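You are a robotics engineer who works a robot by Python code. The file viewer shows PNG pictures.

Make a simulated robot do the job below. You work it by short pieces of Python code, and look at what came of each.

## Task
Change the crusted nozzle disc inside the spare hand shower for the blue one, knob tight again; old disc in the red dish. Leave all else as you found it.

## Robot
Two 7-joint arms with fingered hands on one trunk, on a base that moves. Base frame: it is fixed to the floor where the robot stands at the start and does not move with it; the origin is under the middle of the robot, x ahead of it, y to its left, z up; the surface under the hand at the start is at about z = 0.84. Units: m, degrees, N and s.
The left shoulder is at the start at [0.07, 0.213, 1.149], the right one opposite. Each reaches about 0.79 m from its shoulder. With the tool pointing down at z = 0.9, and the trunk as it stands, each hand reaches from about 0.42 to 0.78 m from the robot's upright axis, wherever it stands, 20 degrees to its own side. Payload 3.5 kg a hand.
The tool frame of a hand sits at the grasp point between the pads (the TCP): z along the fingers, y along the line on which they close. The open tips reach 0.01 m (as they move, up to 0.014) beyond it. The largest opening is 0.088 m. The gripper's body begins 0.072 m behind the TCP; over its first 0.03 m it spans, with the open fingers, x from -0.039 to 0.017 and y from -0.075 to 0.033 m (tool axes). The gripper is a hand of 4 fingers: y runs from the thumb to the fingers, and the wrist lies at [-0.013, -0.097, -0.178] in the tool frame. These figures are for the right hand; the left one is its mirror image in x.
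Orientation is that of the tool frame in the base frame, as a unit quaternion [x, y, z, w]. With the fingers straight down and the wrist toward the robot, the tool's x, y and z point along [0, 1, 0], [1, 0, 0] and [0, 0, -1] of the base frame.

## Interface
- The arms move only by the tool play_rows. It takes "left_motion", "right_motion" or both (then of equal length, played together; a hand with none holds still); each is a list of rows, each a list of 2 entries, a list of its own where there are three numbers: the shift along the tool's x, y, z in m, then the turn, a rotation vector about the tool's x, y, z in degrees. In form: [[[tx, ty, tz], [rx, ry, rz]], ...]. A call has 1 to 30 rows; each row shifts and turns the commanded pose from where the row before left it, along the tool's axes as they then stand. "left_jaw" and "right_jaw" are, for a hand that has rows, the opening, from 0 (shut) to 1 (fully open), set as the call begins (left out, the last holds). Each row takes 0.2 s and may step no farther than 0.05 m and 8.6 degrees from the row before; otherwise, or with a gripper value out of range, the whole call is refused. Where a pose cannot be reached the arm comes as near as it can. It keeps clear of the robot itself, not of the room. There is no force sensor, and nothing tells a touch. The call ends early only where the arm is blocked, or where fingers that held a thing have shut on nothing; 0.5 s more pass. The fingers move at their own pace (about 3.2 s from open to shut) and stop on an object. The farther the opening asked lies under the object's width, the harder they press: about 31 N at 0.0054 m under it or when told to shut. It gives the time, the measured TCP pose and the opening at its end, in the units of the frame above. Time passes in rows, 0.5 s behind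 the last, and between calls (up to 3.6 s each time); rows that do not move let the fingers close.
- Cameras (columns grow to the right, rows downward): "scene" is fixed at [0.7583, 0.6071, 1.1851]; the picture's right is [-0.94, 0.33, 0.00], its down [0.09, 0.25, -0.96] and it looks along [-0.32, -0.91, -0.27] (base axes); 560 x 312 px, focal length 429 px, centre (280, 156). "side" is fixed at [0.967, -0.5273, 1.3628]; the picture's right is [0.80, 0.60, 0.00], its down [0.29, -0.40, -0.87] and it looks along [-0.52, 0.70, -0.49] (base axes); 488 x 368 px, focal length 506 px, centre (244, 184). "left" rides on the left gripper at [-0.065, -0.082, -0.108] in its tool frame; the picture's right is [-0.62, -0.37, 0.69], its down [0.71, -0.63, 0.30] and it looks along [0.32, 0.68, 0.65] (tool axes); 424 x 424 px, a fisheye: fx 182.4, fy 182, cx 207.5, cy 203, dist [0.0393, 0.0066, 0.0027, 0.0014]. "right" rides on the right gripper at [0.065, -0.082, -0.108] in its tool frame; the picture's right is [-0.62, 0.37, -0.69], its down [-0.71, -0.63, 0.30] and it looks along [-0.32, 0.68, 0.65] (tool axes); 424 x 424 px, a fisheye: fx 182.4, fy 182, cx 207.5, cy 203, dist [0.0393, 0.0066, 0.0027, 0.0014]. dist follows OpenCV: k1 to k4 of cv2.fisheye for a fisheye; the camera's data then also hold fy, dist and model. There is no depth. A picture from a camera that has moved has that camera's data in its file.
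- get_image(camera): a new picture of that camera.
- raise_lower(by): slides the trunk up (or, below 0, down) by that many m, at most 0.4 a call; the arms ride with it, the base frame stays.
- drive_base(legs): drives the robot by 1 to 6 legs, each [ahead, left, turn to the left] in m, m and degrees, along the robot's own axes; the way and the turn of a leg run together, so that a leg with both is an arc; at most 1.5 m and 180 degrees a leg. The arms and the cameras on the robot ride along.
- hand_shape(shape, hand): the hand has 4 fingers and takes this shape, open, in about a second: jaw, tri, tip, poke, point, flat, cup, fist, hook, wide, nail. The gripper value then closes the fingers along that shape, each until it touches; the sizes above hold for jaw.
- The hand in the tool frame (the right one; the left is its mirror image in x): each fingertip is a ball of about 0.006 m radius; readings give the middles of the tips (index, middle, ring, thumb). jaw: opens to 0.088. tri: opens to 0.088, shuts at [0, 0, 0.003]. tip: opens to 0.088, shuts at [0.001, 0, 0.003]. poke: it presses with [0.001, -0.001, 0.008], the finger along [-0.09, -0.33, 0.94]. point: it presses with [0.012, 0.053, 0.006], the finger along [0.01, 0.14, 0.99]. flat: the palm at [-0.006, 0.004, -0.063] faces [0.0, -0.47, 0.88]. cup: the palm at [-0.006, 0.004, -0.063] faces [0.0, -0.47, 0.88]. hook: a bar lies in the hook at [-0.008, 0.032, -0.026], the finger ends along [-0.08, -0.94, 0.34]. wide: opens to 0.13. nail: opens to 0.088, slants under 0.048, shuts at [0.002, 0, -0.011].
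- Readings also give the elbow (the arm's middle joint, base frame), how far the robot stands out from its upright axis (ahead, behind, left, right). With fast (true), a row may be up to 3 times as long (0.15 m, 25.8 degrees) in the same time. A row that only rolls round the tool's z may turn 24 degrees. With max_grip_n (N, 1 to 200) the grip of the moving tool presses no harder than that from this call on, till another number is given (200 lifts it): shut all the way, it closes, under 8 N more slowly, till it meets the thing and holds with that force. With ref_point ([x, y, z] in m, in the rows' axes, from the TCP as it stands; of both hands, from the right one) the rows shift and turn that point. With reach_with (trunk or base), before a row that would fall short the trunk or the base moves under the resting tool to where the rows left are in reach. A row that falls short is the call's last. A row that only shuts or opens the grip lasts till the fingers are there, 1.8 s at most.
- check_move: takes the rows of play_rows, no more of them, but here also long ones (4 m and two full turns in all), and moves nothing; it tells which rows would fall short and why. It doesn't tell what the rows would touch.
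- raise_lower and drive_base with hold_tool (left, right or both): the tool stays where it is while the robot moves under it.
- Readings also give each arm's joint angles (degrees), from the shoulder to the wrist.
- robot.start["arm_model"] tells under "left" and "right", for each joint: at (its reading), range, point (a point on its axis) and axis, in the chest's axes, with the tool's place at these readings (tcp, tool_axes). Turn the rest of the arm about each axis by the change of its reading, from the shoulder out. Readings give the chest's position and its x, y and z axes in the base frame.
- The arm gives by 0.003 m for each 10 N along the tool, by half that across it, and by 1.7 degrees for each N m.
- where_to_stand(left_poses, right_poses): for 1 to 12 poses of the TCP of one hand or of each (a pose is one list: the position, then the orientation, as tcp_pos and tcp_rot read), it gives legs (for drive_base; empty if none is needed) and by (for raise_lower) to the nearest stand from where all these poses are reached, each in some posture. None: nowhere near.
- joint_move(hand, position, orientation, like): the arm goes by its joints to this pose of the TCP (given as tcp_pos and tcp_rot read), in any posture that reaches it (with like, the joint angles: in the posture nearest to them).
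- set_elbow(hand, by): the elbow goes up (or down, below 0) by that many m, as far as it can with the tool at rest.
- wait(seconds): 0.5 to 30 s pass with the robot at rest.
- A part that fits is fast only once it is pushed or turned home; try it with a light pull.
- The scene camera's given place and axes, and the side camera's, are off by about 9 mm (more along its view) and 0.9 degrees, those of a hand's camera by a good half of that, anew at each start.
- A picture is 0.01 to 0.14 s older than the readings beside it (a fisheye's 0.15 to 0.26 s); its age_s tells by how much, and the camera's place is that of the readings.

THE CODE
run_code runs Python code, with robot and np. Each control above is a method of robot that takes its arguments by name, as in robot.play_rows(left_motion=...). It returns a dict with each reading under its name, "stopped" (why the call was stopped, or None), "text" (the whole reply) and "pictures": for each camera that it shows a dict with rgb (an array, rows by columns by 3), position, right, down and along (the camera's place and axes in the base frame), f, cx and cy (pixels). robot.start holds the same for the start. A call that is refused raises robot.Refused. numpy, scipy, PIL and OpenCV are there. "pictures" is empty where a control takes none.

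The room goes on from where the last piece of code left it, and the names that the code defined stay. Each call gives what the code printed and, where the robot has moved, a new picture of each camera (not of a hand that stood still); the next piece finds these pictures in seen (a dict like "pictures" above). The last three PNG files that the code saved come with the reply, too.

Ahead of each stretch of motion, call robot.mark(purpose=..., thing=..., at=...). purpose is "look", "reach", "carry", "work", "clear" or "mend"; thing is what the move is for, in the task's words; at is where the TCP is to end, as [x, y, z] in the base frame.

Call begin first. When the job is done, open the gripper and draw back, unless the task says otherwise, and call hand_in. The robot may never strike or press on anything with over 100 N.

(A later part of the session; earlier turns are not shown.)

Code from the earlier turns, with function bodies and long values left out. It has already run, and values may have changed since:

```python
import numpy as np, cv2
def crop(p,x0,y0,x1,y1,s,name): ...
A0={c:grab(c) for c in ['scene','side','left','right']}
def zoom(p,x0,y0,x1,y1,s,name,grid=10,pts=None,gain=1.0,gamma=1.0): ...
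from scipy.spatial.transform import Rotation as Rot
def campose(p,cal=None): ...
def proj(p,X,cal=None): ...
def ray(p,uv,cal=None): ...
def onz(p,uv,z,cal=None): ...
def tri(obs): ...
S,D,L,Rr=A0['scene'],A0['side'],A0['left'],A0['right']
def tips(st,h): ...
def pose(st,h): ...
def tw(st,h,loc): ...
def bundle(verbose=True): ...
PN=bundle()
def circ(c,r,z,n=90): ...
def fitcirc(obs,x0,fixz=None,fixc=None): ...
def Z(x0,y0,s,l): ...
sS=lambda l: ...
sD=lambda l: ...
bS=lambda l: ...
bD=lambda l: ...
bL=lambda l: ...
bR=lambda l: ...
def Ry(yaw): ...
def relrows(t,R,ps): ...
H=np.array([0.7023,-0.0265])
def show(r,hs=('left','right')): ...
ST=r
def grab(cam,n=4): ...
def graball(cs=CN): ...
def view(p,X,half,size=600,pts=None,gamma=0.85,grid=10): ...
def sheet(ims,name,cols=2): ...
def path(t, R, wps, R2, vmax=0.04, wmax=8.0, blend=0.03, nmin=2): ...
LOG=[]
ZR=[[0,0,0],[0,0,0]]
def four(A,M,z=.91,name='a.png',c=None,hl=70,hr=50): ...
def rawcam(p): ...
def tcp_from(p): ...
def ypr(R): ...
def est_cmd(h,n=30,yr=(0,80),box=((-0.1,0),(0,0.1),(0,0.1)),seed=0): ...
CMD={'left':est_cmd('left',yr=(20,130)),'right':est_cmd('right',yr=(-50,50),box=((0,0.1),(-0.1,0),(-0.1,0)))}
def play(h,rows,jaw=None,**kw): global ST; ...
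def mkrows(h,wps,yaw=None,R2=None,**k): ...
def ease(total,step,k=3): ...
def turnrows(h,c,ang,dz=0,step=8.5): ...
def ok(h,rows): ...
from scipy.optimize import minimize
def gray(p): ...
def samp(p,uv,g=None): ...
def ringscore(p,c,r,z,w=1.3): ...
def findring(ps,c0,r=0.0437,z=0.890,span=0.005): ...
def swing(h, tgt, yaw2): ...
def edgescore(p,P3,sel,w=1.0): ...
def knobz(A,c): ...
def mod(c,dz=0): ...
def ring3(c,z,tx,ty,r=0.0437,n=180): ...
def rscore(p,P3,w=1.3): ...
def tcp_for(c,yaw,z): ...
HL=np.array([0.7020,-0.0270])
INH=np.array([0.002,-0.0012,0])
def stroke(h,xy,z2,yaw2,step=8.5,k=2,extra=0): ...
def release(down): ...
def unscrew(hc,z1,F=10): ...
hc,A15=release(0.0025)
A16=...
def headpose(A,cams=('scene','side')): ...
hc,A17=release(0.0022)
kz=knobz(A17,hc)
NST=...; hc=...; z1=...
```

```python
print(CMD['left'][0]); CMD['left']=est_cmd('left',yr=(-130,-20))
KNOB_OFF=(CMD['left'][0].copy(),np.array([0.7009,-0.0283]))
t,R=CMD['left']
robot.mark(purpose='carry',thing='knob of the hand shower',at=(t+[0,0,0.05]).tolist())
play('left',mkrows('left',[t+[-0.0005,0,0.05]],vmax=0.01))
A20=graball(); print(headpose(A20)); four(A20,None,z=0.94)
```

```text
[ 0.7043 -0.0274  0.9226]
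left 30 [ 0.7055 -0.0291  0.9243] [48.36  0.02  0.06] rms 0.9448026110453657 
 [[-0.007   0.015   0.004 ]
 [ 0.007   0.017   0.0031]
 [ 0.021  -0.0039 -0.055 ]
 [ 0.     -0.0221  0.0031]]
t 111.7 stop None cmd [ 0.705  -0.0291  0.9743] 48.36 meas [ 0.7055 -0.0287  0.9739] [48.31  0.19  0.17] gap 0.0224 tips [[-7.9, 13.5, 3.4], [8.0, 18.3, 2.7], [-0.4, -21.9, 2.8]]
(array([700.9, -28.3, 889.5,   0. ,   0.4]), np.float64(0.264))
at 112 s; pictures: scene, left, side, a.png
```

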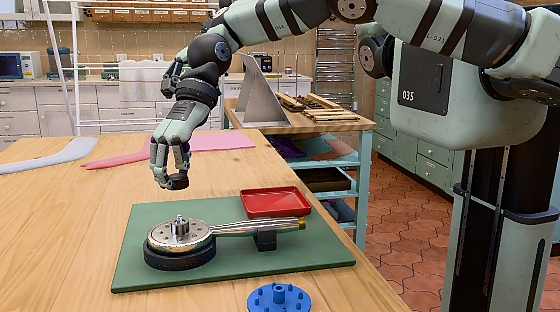

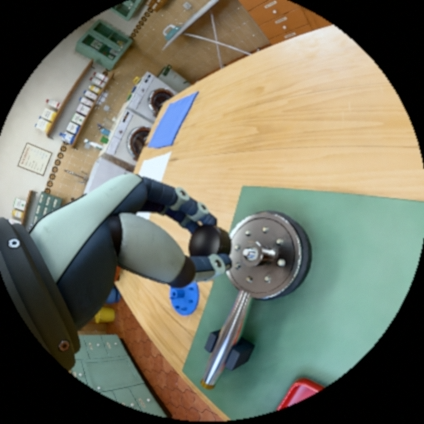

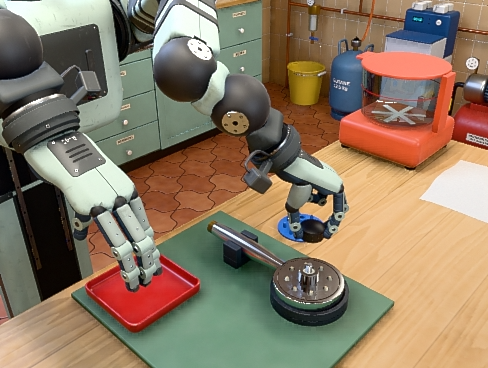

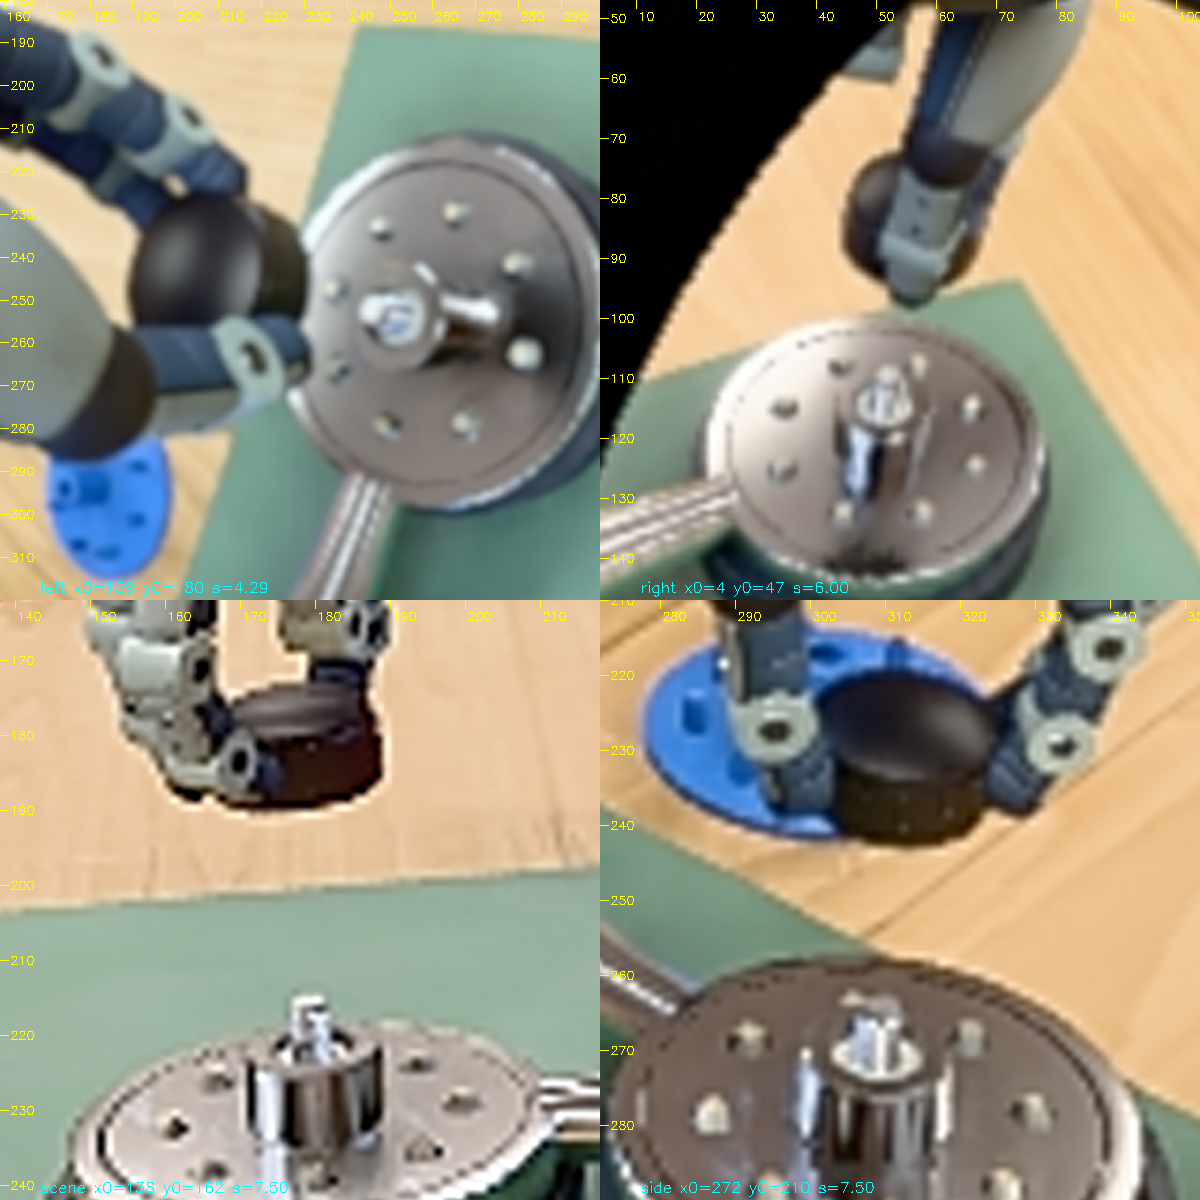

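```python
for k,v in (('M1',293.4),('M2',265.2)):
    zs=np.arange(0.838,0.852,0.0002); e=[abs(proj(S,[*PN[k][:2],z])[0][1]-v) for z in zs]; print(k,zs[np.argmin(e)])
vS=lambda l:Z(138,162-80,7.5,l); vD=lambda l:Z(272-80,210-80,7.5,l); vL=lambda l:Z(159,180,4.286,l)
print('knob bottom',fitcirc([(A20['scene'],vS([(222,803),(270,811),(320,806),(360,796),(381,778)])),(A20['side'],vD([(836,829),(870,844),(910,848),(950,842),(982,822)]))],[.7,-.027,.0165,.964]))
print('knob top',fitcirc([(A20['scene'],vS([(235,700),(280,683),(320,680),(372,700),(350,730),(290,740)])),(A20['side'],vD([(825,695),(870,672),(910,668),(960,680),(995,715),(960,770),(900,780),(850,765)]))],[.7,-.027,.0165,.978]))
print('stud top',tri([(A20['scene'],vS([(309,1000)])[0]),(A20['side'],vD([(881,1003)])[0])]))
hc=np.array([.7009,-.0283])
M=np.vstack([circ(hc,.013,.907,24),circ(hc,.013,.8897,24),circ(hc,.003,.916,10),circ(hc,.0437,.8897,40)])
sheet([view(A20['left'],[*hc,.90],28,pts=M),view(A20['right'],[*hc,.90],18,pts=M),view(A20['scene'],[*hc,.90],22,pts=M),view(A20['side'],[*hc,.90],22,pts=M)],'a.png')
print(est_cmd('left',yr=(-130,-20))[0])
```

```text
M1 0.8441999999999993
M2 0.8433999999999994
knob bottom (array([ 0.701 , -0.0281,  0.017 ,  0.9642]), np.float64(0.10576745037278268))
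knob top (array([ 0.7014, -0.0281,  0.0168,  0.979 ]), np.float64(0.39874814797624797))
stud top [ 0.7009 -0.0281  0.9164]
left 30 [ 0.7049 -0.0291  0.9742] [48.32 -0.04  0.05] rms 0.9613522735939863 
 [[-0.0079  0.0141  0.0039]
 [ 0.008   0.0171  0.003 ]
 [ 0.021  -0.0039 -0.055 ]
 [-0.     -0.022   0.003 ]]
[ 0.7049 -0.0291  0.9742]
at 112 s; pictures: scene, side, a.png
```

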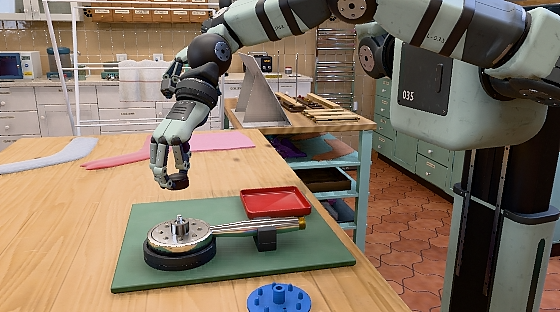

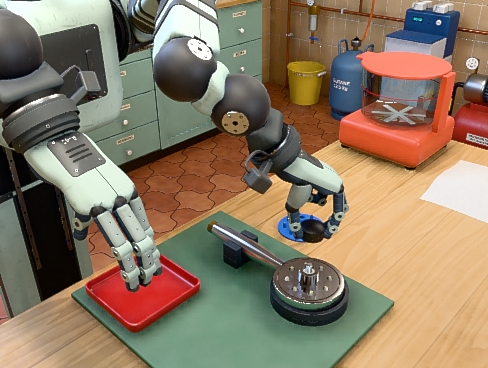

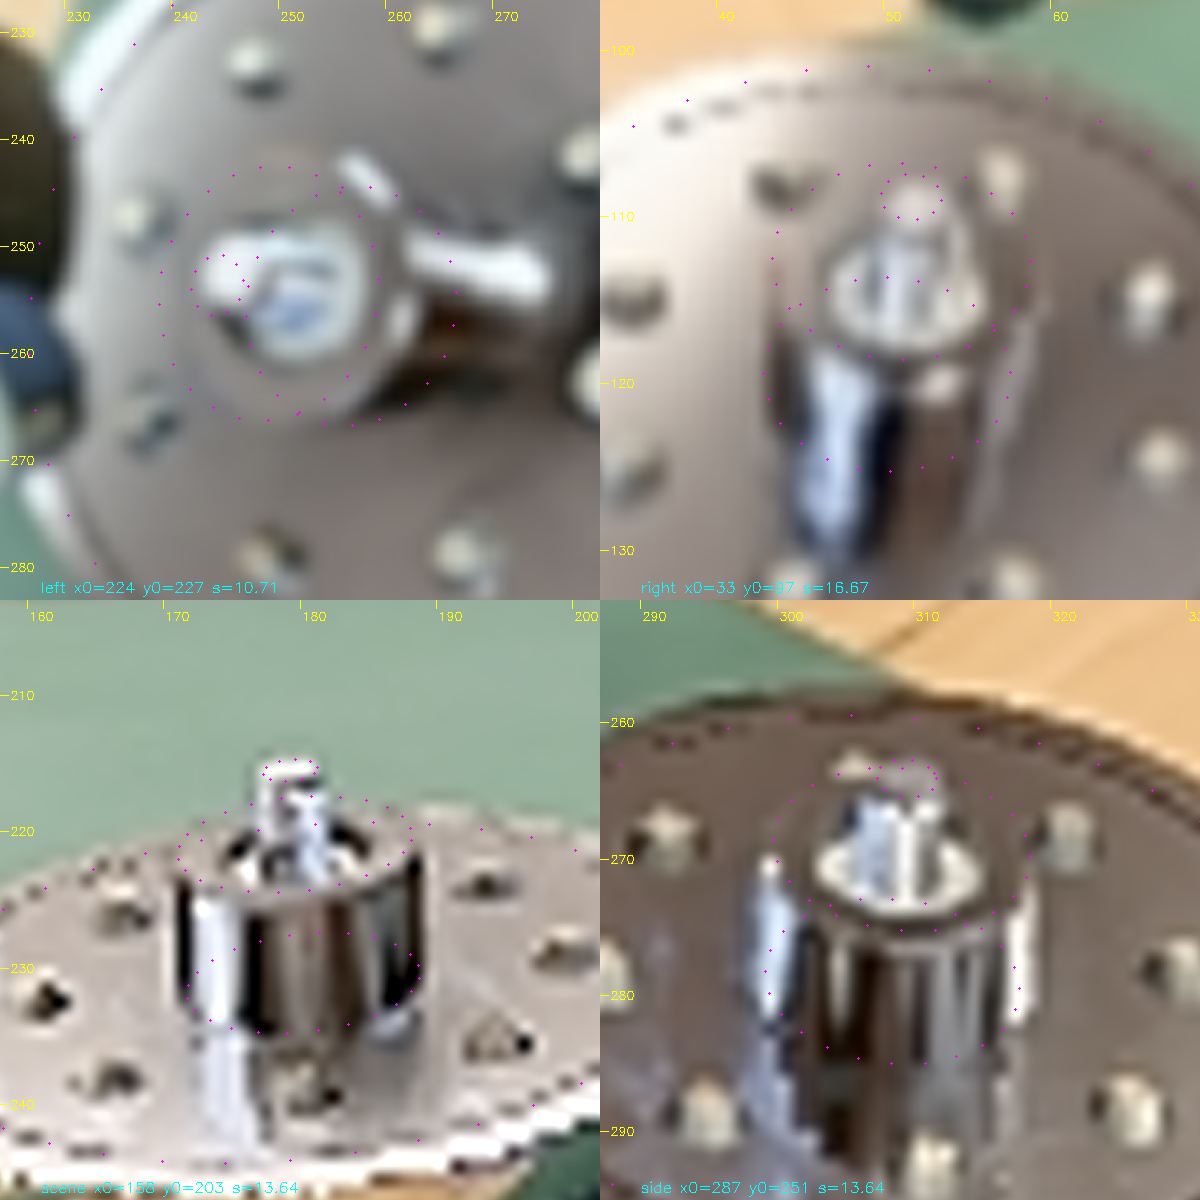

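```python
print('machine base',onz(D,[(343,148),(411,173),(452,143)],0.8435),'paper',onz(D,[(420,198),(462,160)],0.8435))
KP=np.array([0.722,0.100])
rows=mkrows('left',[(KP[0],KP[1],0.965),(KP[0],KP[1],0.862)],yaw=10,vmax=0.03,blend=0.05)+[[[0,0,0.0045],[0,0,0]],[[0,0,0.003],[0,0,0]]]
if ok('left',rows):
    robot.mark(purpose='carry',thing='knob of the hand shower',at=[*KP,0.8545])
    play('left',rows)
    A21=graball(); four(A21,None,z=0.85,c=KP)
```

```text
machine base [[0.5045 0.474  0.8435]
 [0.6783 0.4469 0.8435]
 [0.7025 0.6497 0.8435]] paper [[0.7299 0.3573 0.8435]
 [0.748  0.5722 0.8435]]
t 115.2 stop None cmd [0.722  0.1    0.8545] 10.0 meas [0.722  0.0995 0.8538] [10.14 -0.01  0.16] gap 0.0224 tips [[-7.9, 13.5, 3.4], [8.0, 18.3, 2.7], [-0.4, -21.9, 2.8]]
at 115 s; pictures: scene, left, side, a.png
```

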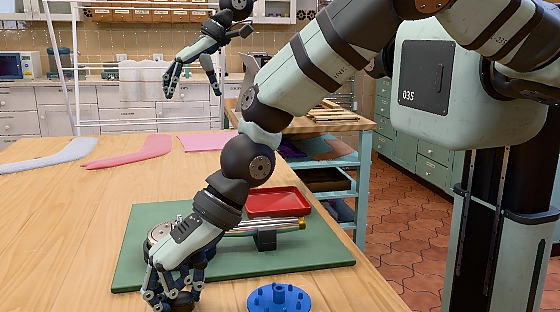

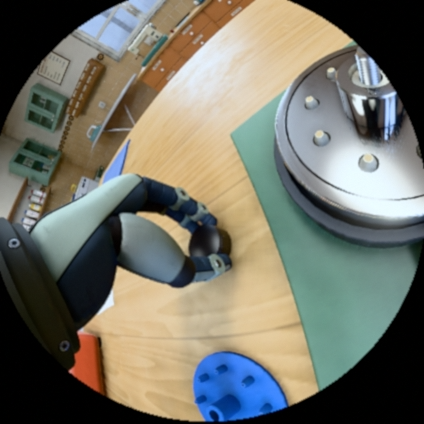

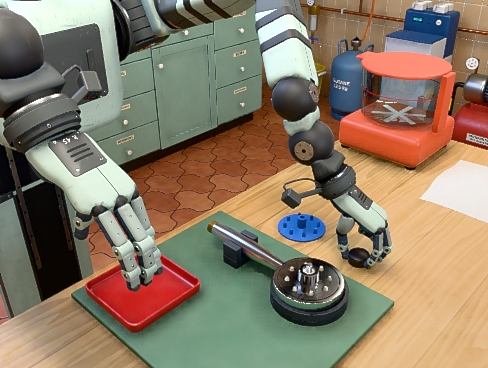

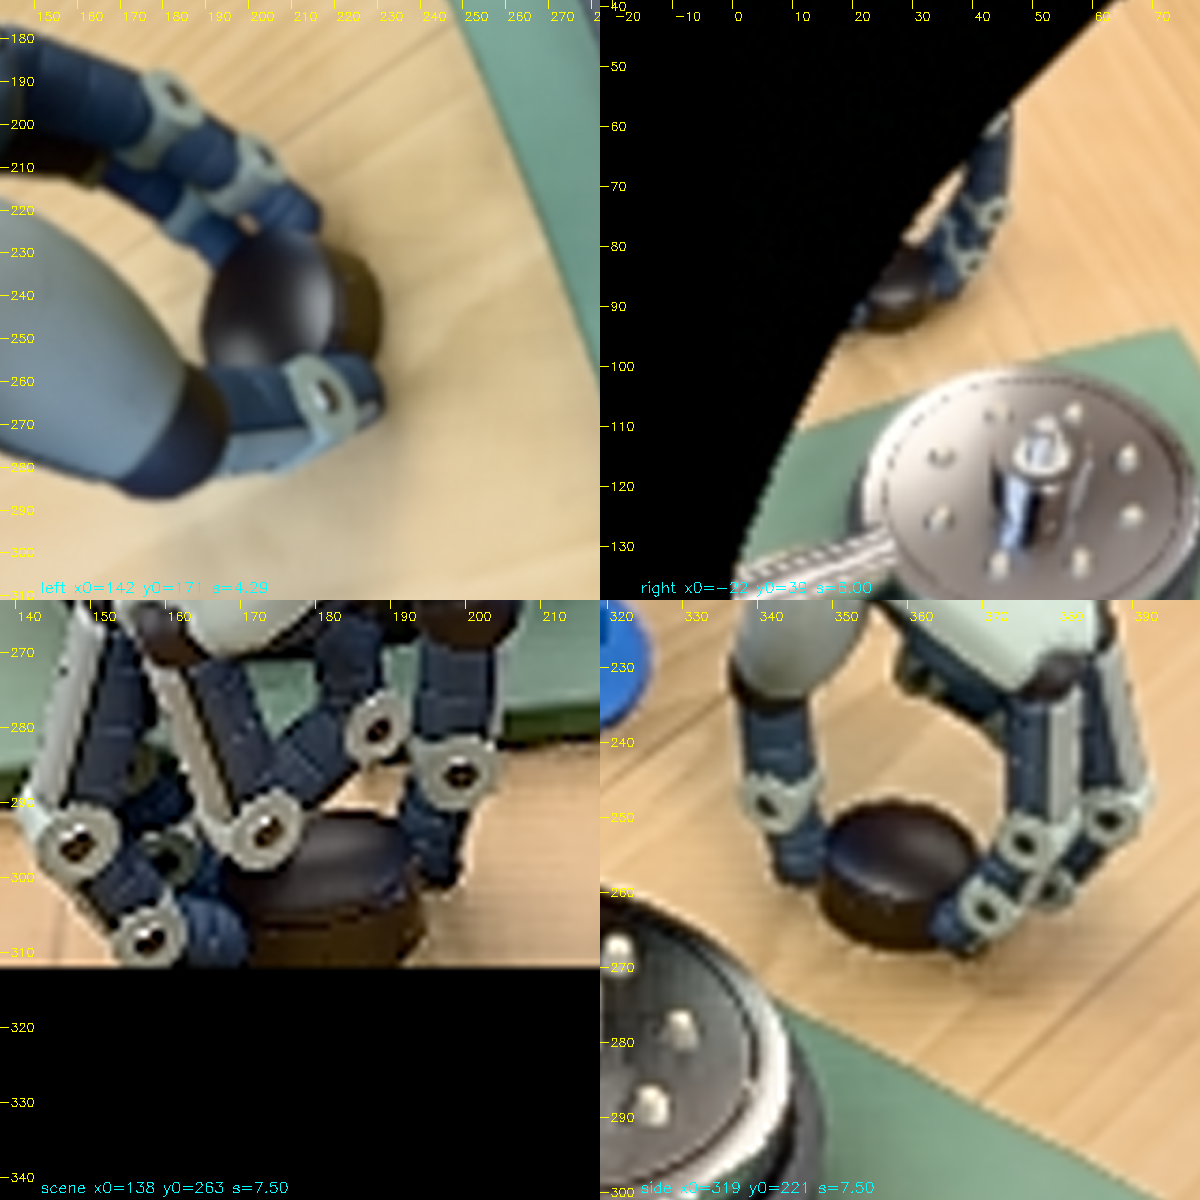

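```python
zoom(A21['left'],265,40,424,250,5,'b.png')
robot.mark(purpose='clear',thing='knob of the hand shower',at=[0.58,0.28,1.07])
play('left',[ZR],jaw=0.48)
ST=robot.hand_shape(shape='tri',hand='right')
CMD['right']=est_cmd('right',yr=(-50,50),box=((0,0.1),(-0.1,0),(-0.1,0)))
def play2(lrows,rrows,lj=None,rj=None,**kw):
    global ST
    n=max(len(lrows),len(rrows)); lrows=lrows+[ZR]*(n-len(lrows)); rrows=rrows+[ZR]*(n-len(rrows))
    c=robot.check_move(left_motion=lrows,right_motion=rrows)
    if not c['text'].startswith('every'): print(c['text']); return False
    a={}
    if lj is not None: a['left_jaw']=lj
    if rj is not None: a['right_jaw']=rj
    ST=robot.play_rows(left_motion=lrows,right_motion=rrows,**a,**kw); LOG.append(ST)
    for h,rows in (('left',lrows),('right',rrows)):
        t,R=CMD[h]
        for d,w in rows: t=t+R@np.array(d); R=R@Rot.from_rotvec(w,degrees=True).as_matrix()
        CMD[h]=(t,R); print(h,'cmd',t,ypr(R))
    show(ST); return True
YR=35
lrows=mkrows('left',[(KP[0],KP[1],0.95),(0.59,0.28,1.06)],yaw=0,blend=0.05)
rrows=[ZR]*4+mkrows('right',[(hc[0],hc[1],0.99),(hc[0],hc[1],0.935)],yaw=YR,blend=0.05)
robot.mark(purpose='reach',thing='face plate of the hand shower',at=[*hc,0.903])
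if play2(lrows,rrows,rj=0.42):
    A22=graball(); st22=ST; hp=headpose(A22); print(hp,findring([A22['right']],H,z=0.8897))
    four(A22,np.vstack([M,tips(ST,'right')]),hl=40,hr=70)
```

```text
t 116.6 stop None cmd [0.722  0.1    0.8545] 10.0 meas [0.722  0.0995 0.8539] [10.14 -0.01  0.16] gap 0.0426 tips [[-7.7, 26.9, 2.8], [7.6, 26.9, 3.4], [-0.5, -27.8, 1.8]]
right 30 [ 0.6298 -0.2891  1.0677] [ 0.03  0.07 -0.01] rms 0.9601505878209056 
 [[ 0.0069  0.049   0.0019]
 [-0.0071  0.05    0.0029]
 [-0.0211 -0.006  -0.0421]
 [ 0.     -0.05    0.0009]]
left cmd [0.59 0.28 1.06] [ 0.  0. -0.]
right cmd [ 0.7009 -0.0283  0.935 ] [35.  0.  0.]
t 121.7 stopped None base [0.1226, -0.0495, -0.3] chest [0.1264, -0.0496, 1.1488]
left [0.5913 0.2794 1.0582] ypr [-0.16 -0.   -0.16] gap 0.0425 q [170.1, 54.5, 19.4, 120.0, 50.2, -5.3, -37.8]
   tips [[-0.0077, 0.0269, 0.0028], [0.0076, 0.0269, 0.0034], [0.0211, -0.0062, -0.0457], [-0.0005, -0.0278, 0.0018]]
right [ 0.7038 -0.0291  0.9344] ypr [35.08  0.    0.  ] gap 0.0372 q [129.8, -11.8, 17.0, 86.7, -4.4, -6.5, -15.1]
   tips [[0.0068, 0.0231, 0.0032], [-0.0065, 0.0234, 0.0031], [-0.0216, -0.0062, -0.0458], [-0.0005, -0.0249, 0.0019]]
(array([701. , -28.1, 889.6,  -0.1,   0.3]), np.float64(0.273)) (array([ 0.6983, -0.0285]), np.float64(0.044))
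at 122 s; pictures: scene, right, left, side, b.png, a.png
```

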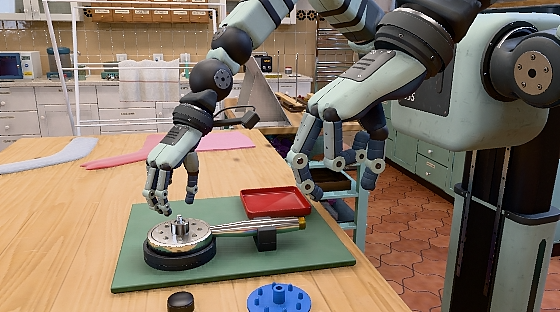

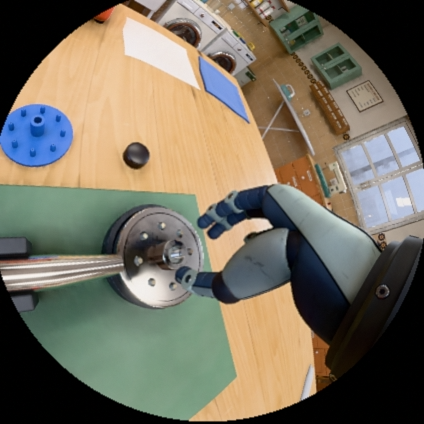

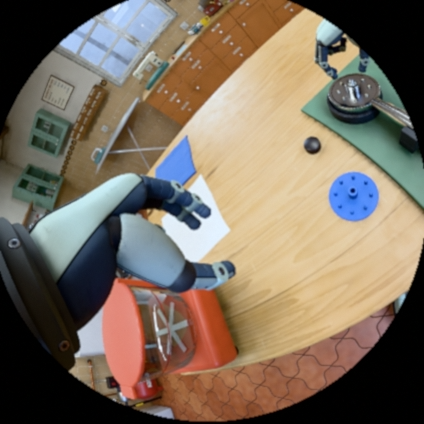

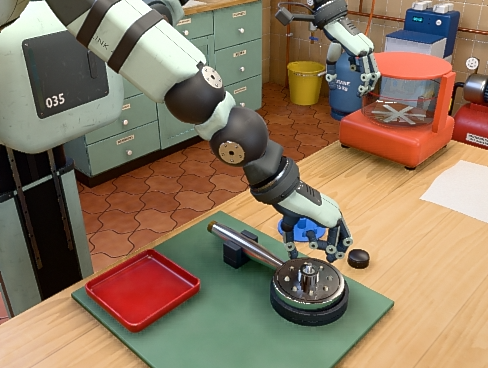

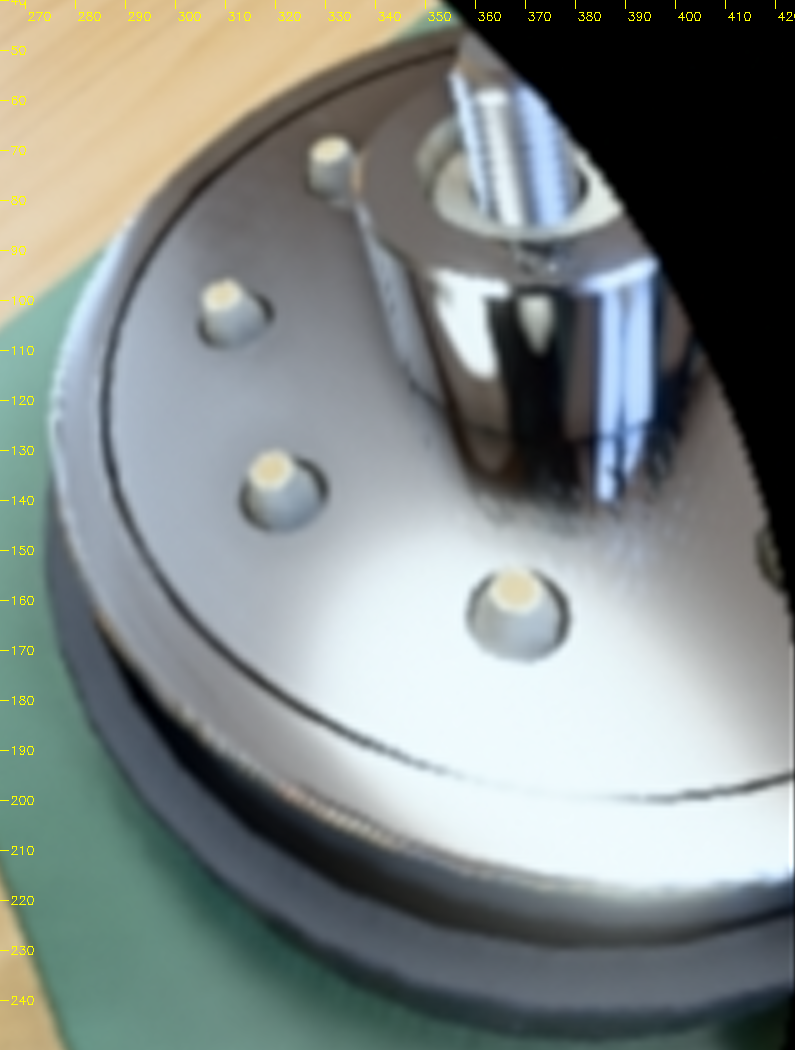

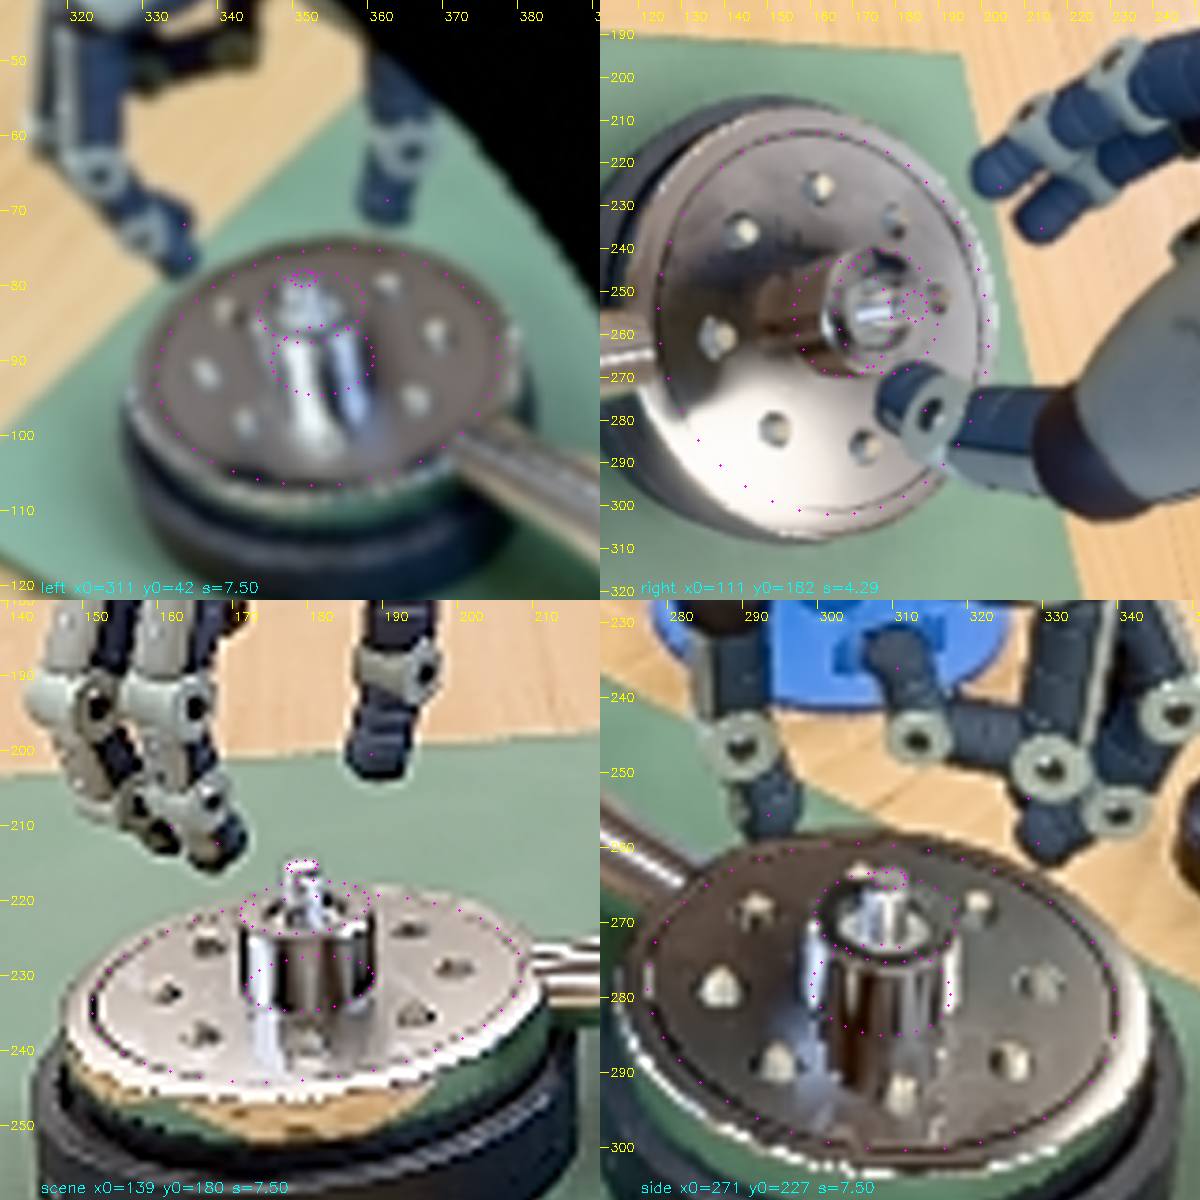

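```python
def est_r(): return est_cmd('right',yr=(-40,30),box=((-0.05,0.02),(-0.15,0),(0,0.1)))
e=est_r(); print(tcp_from(A22['right'])[0],ST['right_tcp_pos'])
F=np.array([[.007,.0235,.003],[-.007,.0235,.003],[0,-.025,.002]])
def ball(p,X,r=0.006,n=16):
    t,R=campose(p); d=X-t; d/=np.linalg.norm(d); a=np.cross(d,[0,0,1]); a/=np.linalg.norm(a); b=np.cross(d,a); th=np.linspace(0,2*np.pi,n,endpoint=False)
    return X+r*(np.outer(np.cos(th),a)+np.outer(np.sin(th),b))
T=e[0]+F@e[1].T
sheet([view(A22[c],[*hc,.925],hf,pts=np.vstack([ball(A22[c],x) for x in T])) for c,hf in (('left',26),('right',45),('scene',26),('side',28))],'a.png')
```

```text
right 30 [ 0.7011 -0.0282  0.9354] [35.01 -0.01  0.05] rms 0.90841801427898 
 [[ 0.0068  0.0239  0.003 ]
 [-0.0073  0.024   0.003 ]
 [-0.0211 -0.0061 -0.046 ]
 [-0.0001 -0.025   0.002 ]]
[ 0.7018 -0.0288  0.9336] [0.7038, -0.0291, 0.9344]
at 122 s; pictures: scene, side, a.png
```

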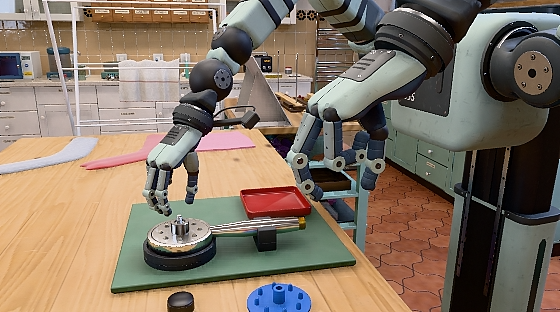

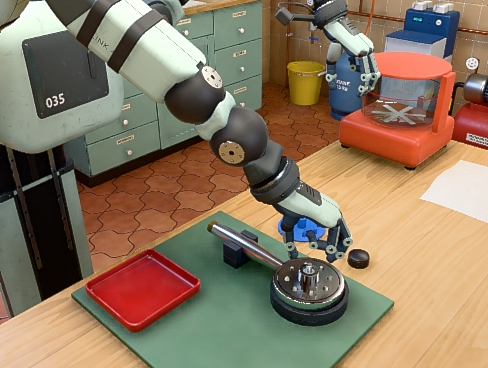

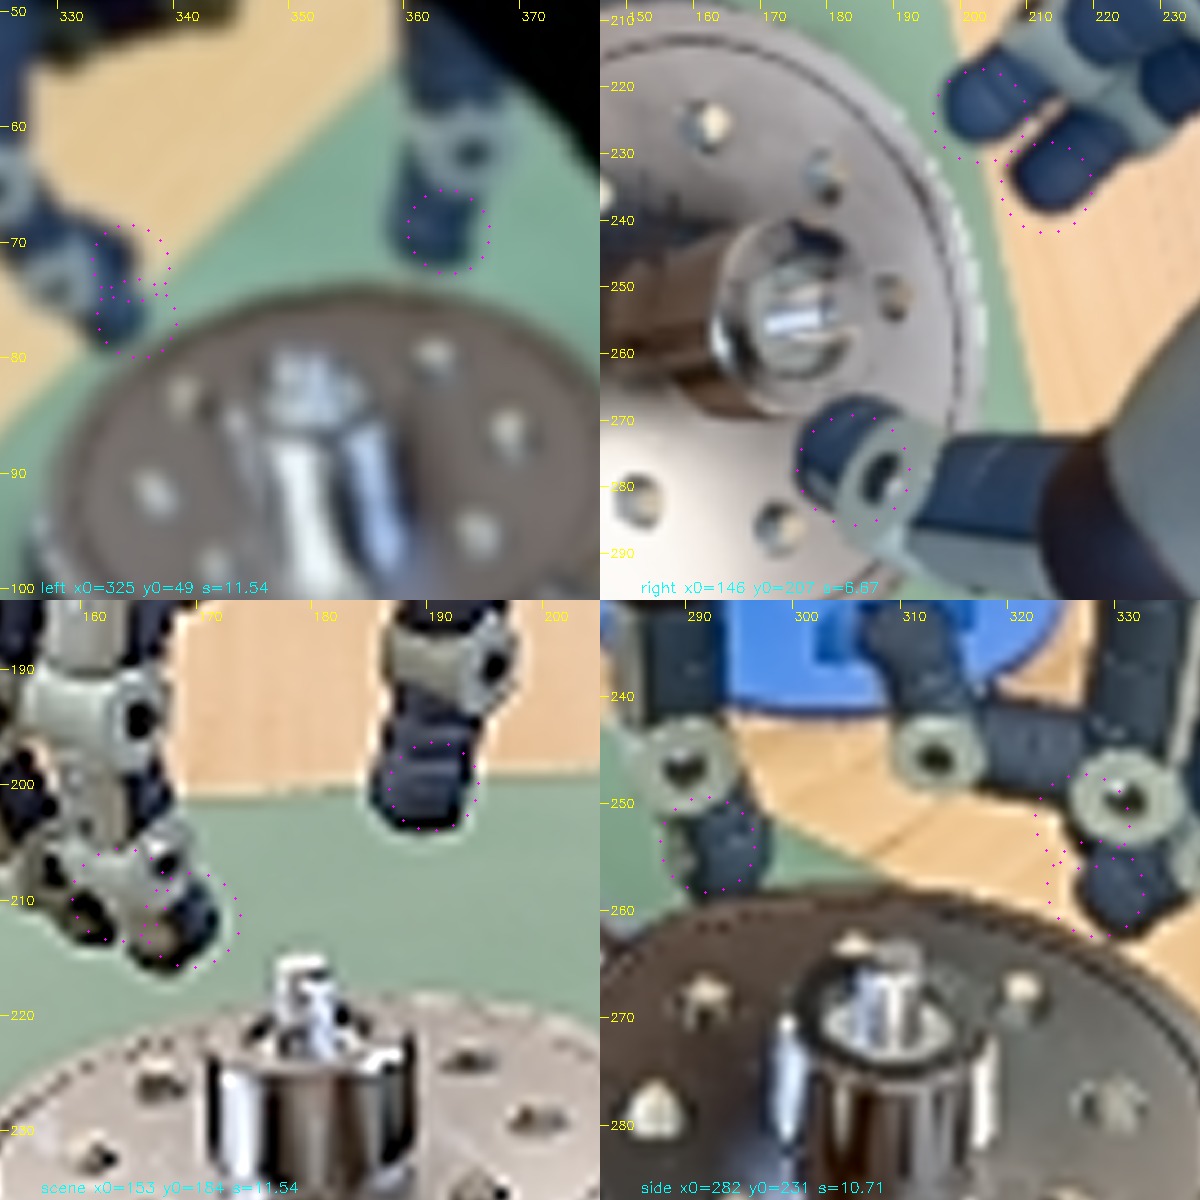

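```python
CMD['right']=e
robot.mark(purpose='reach',thing='face plate of the hand shower',at=[0.701,-0.028,0.903])
play('right',mkrows('right',[(0.6993,-0.0282,0.925),(0.6993,-0.0282,0.9032)],yaw=YR,vmax=0.012,blend=0.004))
A23=graball(('right','scene','side'))
play('right',[ZR],jaw=0.0,max_grip_n=10)
A24=graball(); st24=ST; hp=headpose(A24); print(hp,findring([A24['right']],H,z=0.8897),tcp_from(A24['right'])[0])
four(A24,None,z=0.9,hl=35,hr=70)
```

```text
t 123.0 stop None cmd [ 0.6993 -0.0282  0.9032] 35.0 meas [ 0.6982 -0.0277  0.903 ] [35.08  0.15  0.05] gap 0.0372 tips [[6.8, 23.1, 3.2], [-6.5, 23.4, 3.1], [-0.5, -24.9, 1.9]]
t 124.7 stop None cmd [ 0.6993 -0.0282  0.9032] 35.0 meas [ 0.6979 -0.0274  0.903 ] [34.82  0.15  0.05] gap 0.022 tips [[7.8, 15.3, 3.7], [-6.8, 17.4, 3.9], [0.5, -16.0, 2.3]]
(array([700.8, -28.1, 889.8,  -0.5,   0.3]), np.float64(0.217)) (array([ 0.7013, -0.027 ]), np.float64(0.051)) [ 0.6966 -0.0259  0.9028]
at 125 s; pictures: scene, right, side, a.png
```

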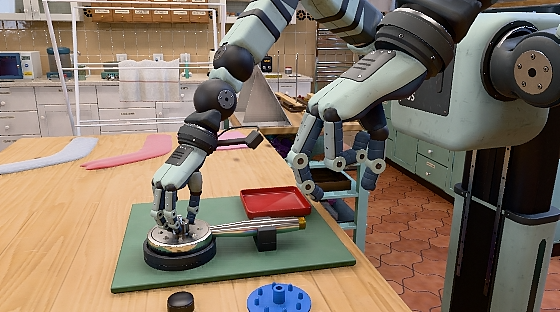

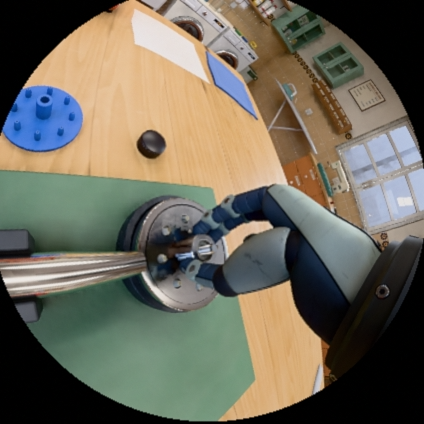

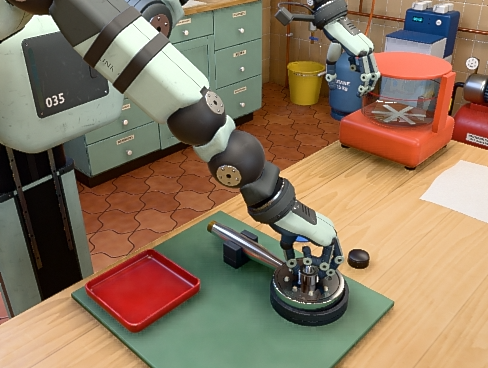

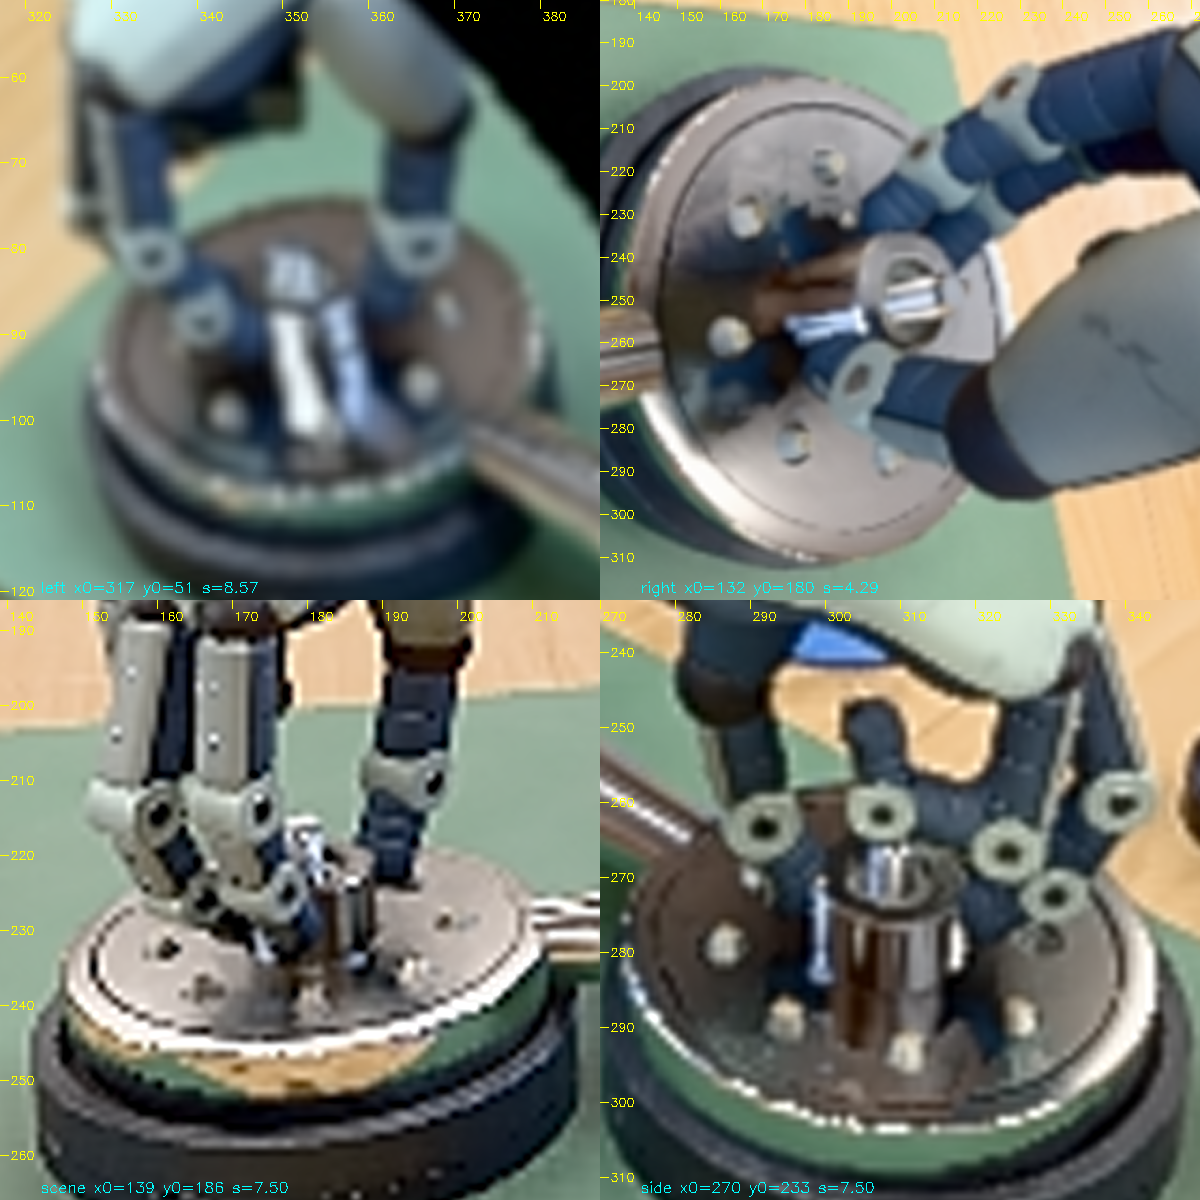

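```python
PL=np.array([0.69,-0.165])
robot.mark(purpose='carry',thing='face plate of the hand shower',at=[*PL,0.868])
t,R=CMD['right']
play('right',mkrows('right',[t+[0,0,0.012]],vmax=0.004))
A25=graball(); four(A25,None,z=0.9,hl=35,hr=70)
```

```text
t 126.1 stop None cmd [ 0.6993 -0.0282  0.9152] 35.0 meas [ 0.6992 -0.0288  0.9132] [34.82  0.15  0.05] gap 0.0207 tips [[7.3, 14.2, 3.0], [-6.4, 16.8, 2.7], [0.5, -16.0, 2.3]]
at 126 s; pictures: scene, right, side, a.png
```

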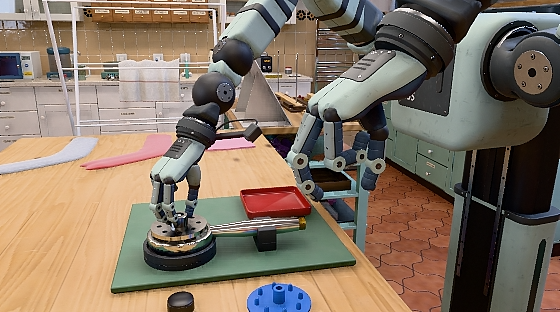

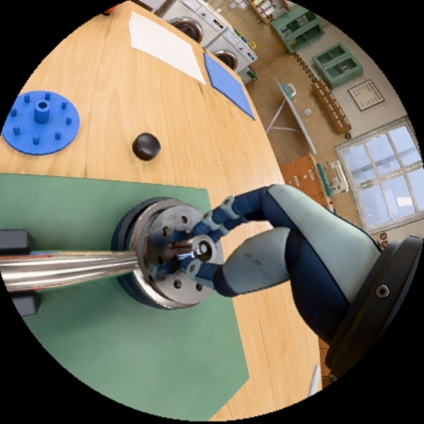

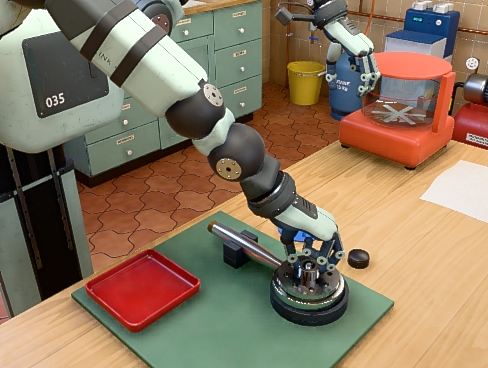

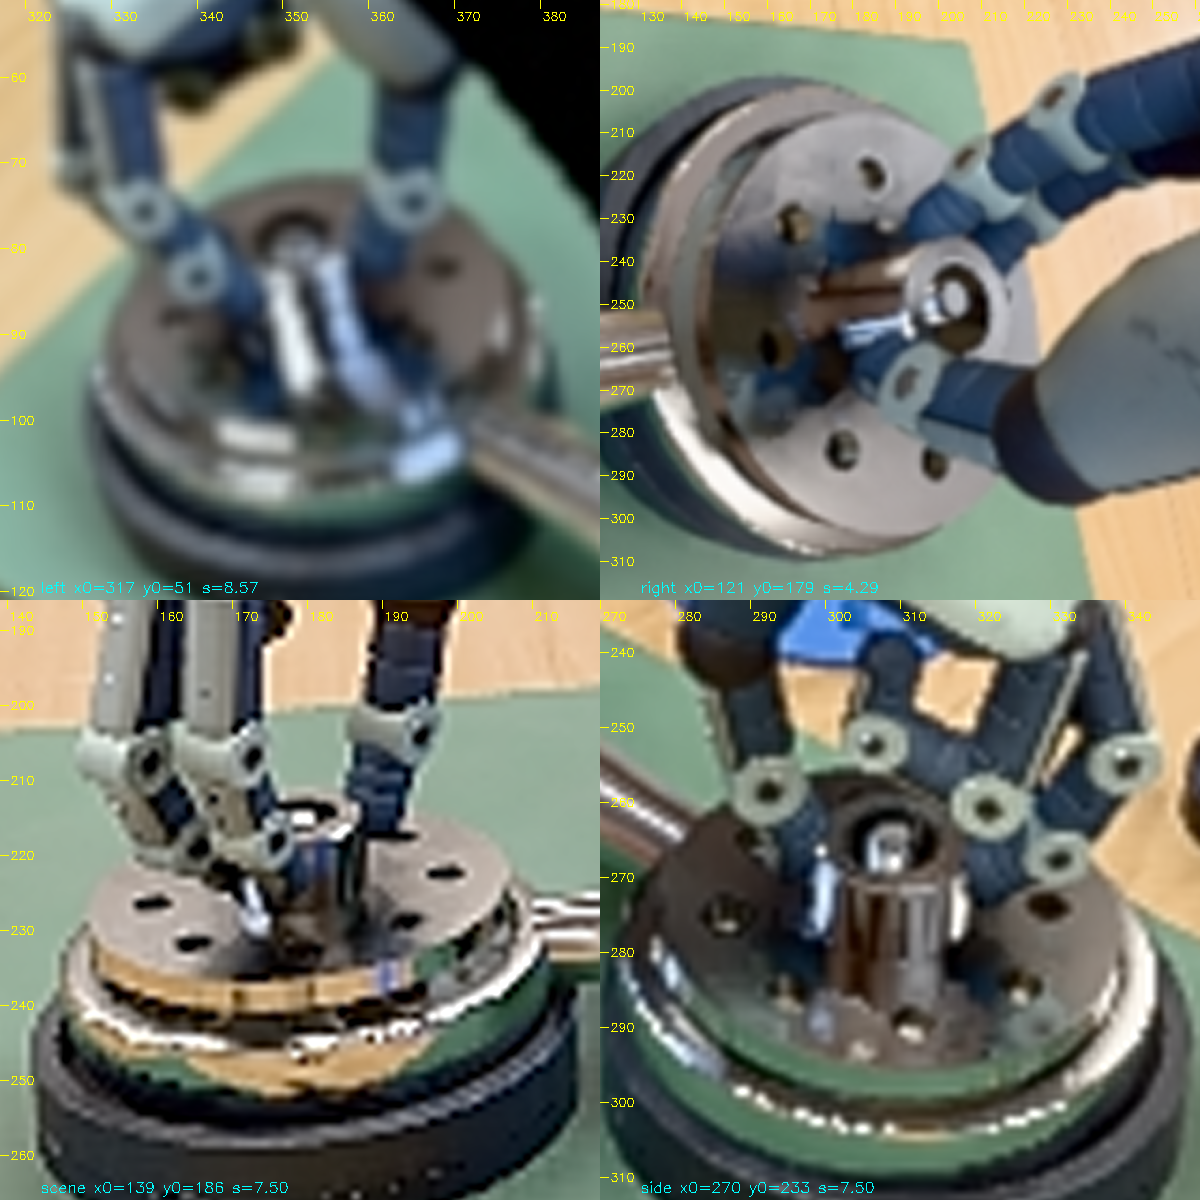

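```python
t,R=CMD['right']
rows=[[[0,0,-d],[0,0,0]] for d in (0.003,0.005,0.006,0.007,0.009)]
t2=t+[0,0,0.03]
rows+=relrows(t2,R,path(t2,R,[t2+[0,0,0.015],(PL[0],PL[1],0.955),(PL[0],PL[1],0.879)],R,vmax=0.028,blend=0.03))
if ok('right',rows):
    play('right',rows)
    A26=graball(); 
    four(A26,np.vstack([circ(PL,.043,.852,40),circ(PL,.043,.8655,40)]),z=0.865,c=PL,hl=30,hr=70)
    four(A26,None,z=0.895,hl=35,hr=50,name='b.png')
```

```text
t 129.7 stop None cmd [ 0.69  -0.165  0.879] 35.0 meas [ 0.6882 -0.1657  0.879 ] [34.97  0.05  0.1 ] gap 0.0211 tips [[7.3, 14.2, 3.0], [-6.4, 16.8, 2.7], [0.5, -16.0, 2.3]]
at 130 s; pictures: scene, right, side, a.png, b.png
```

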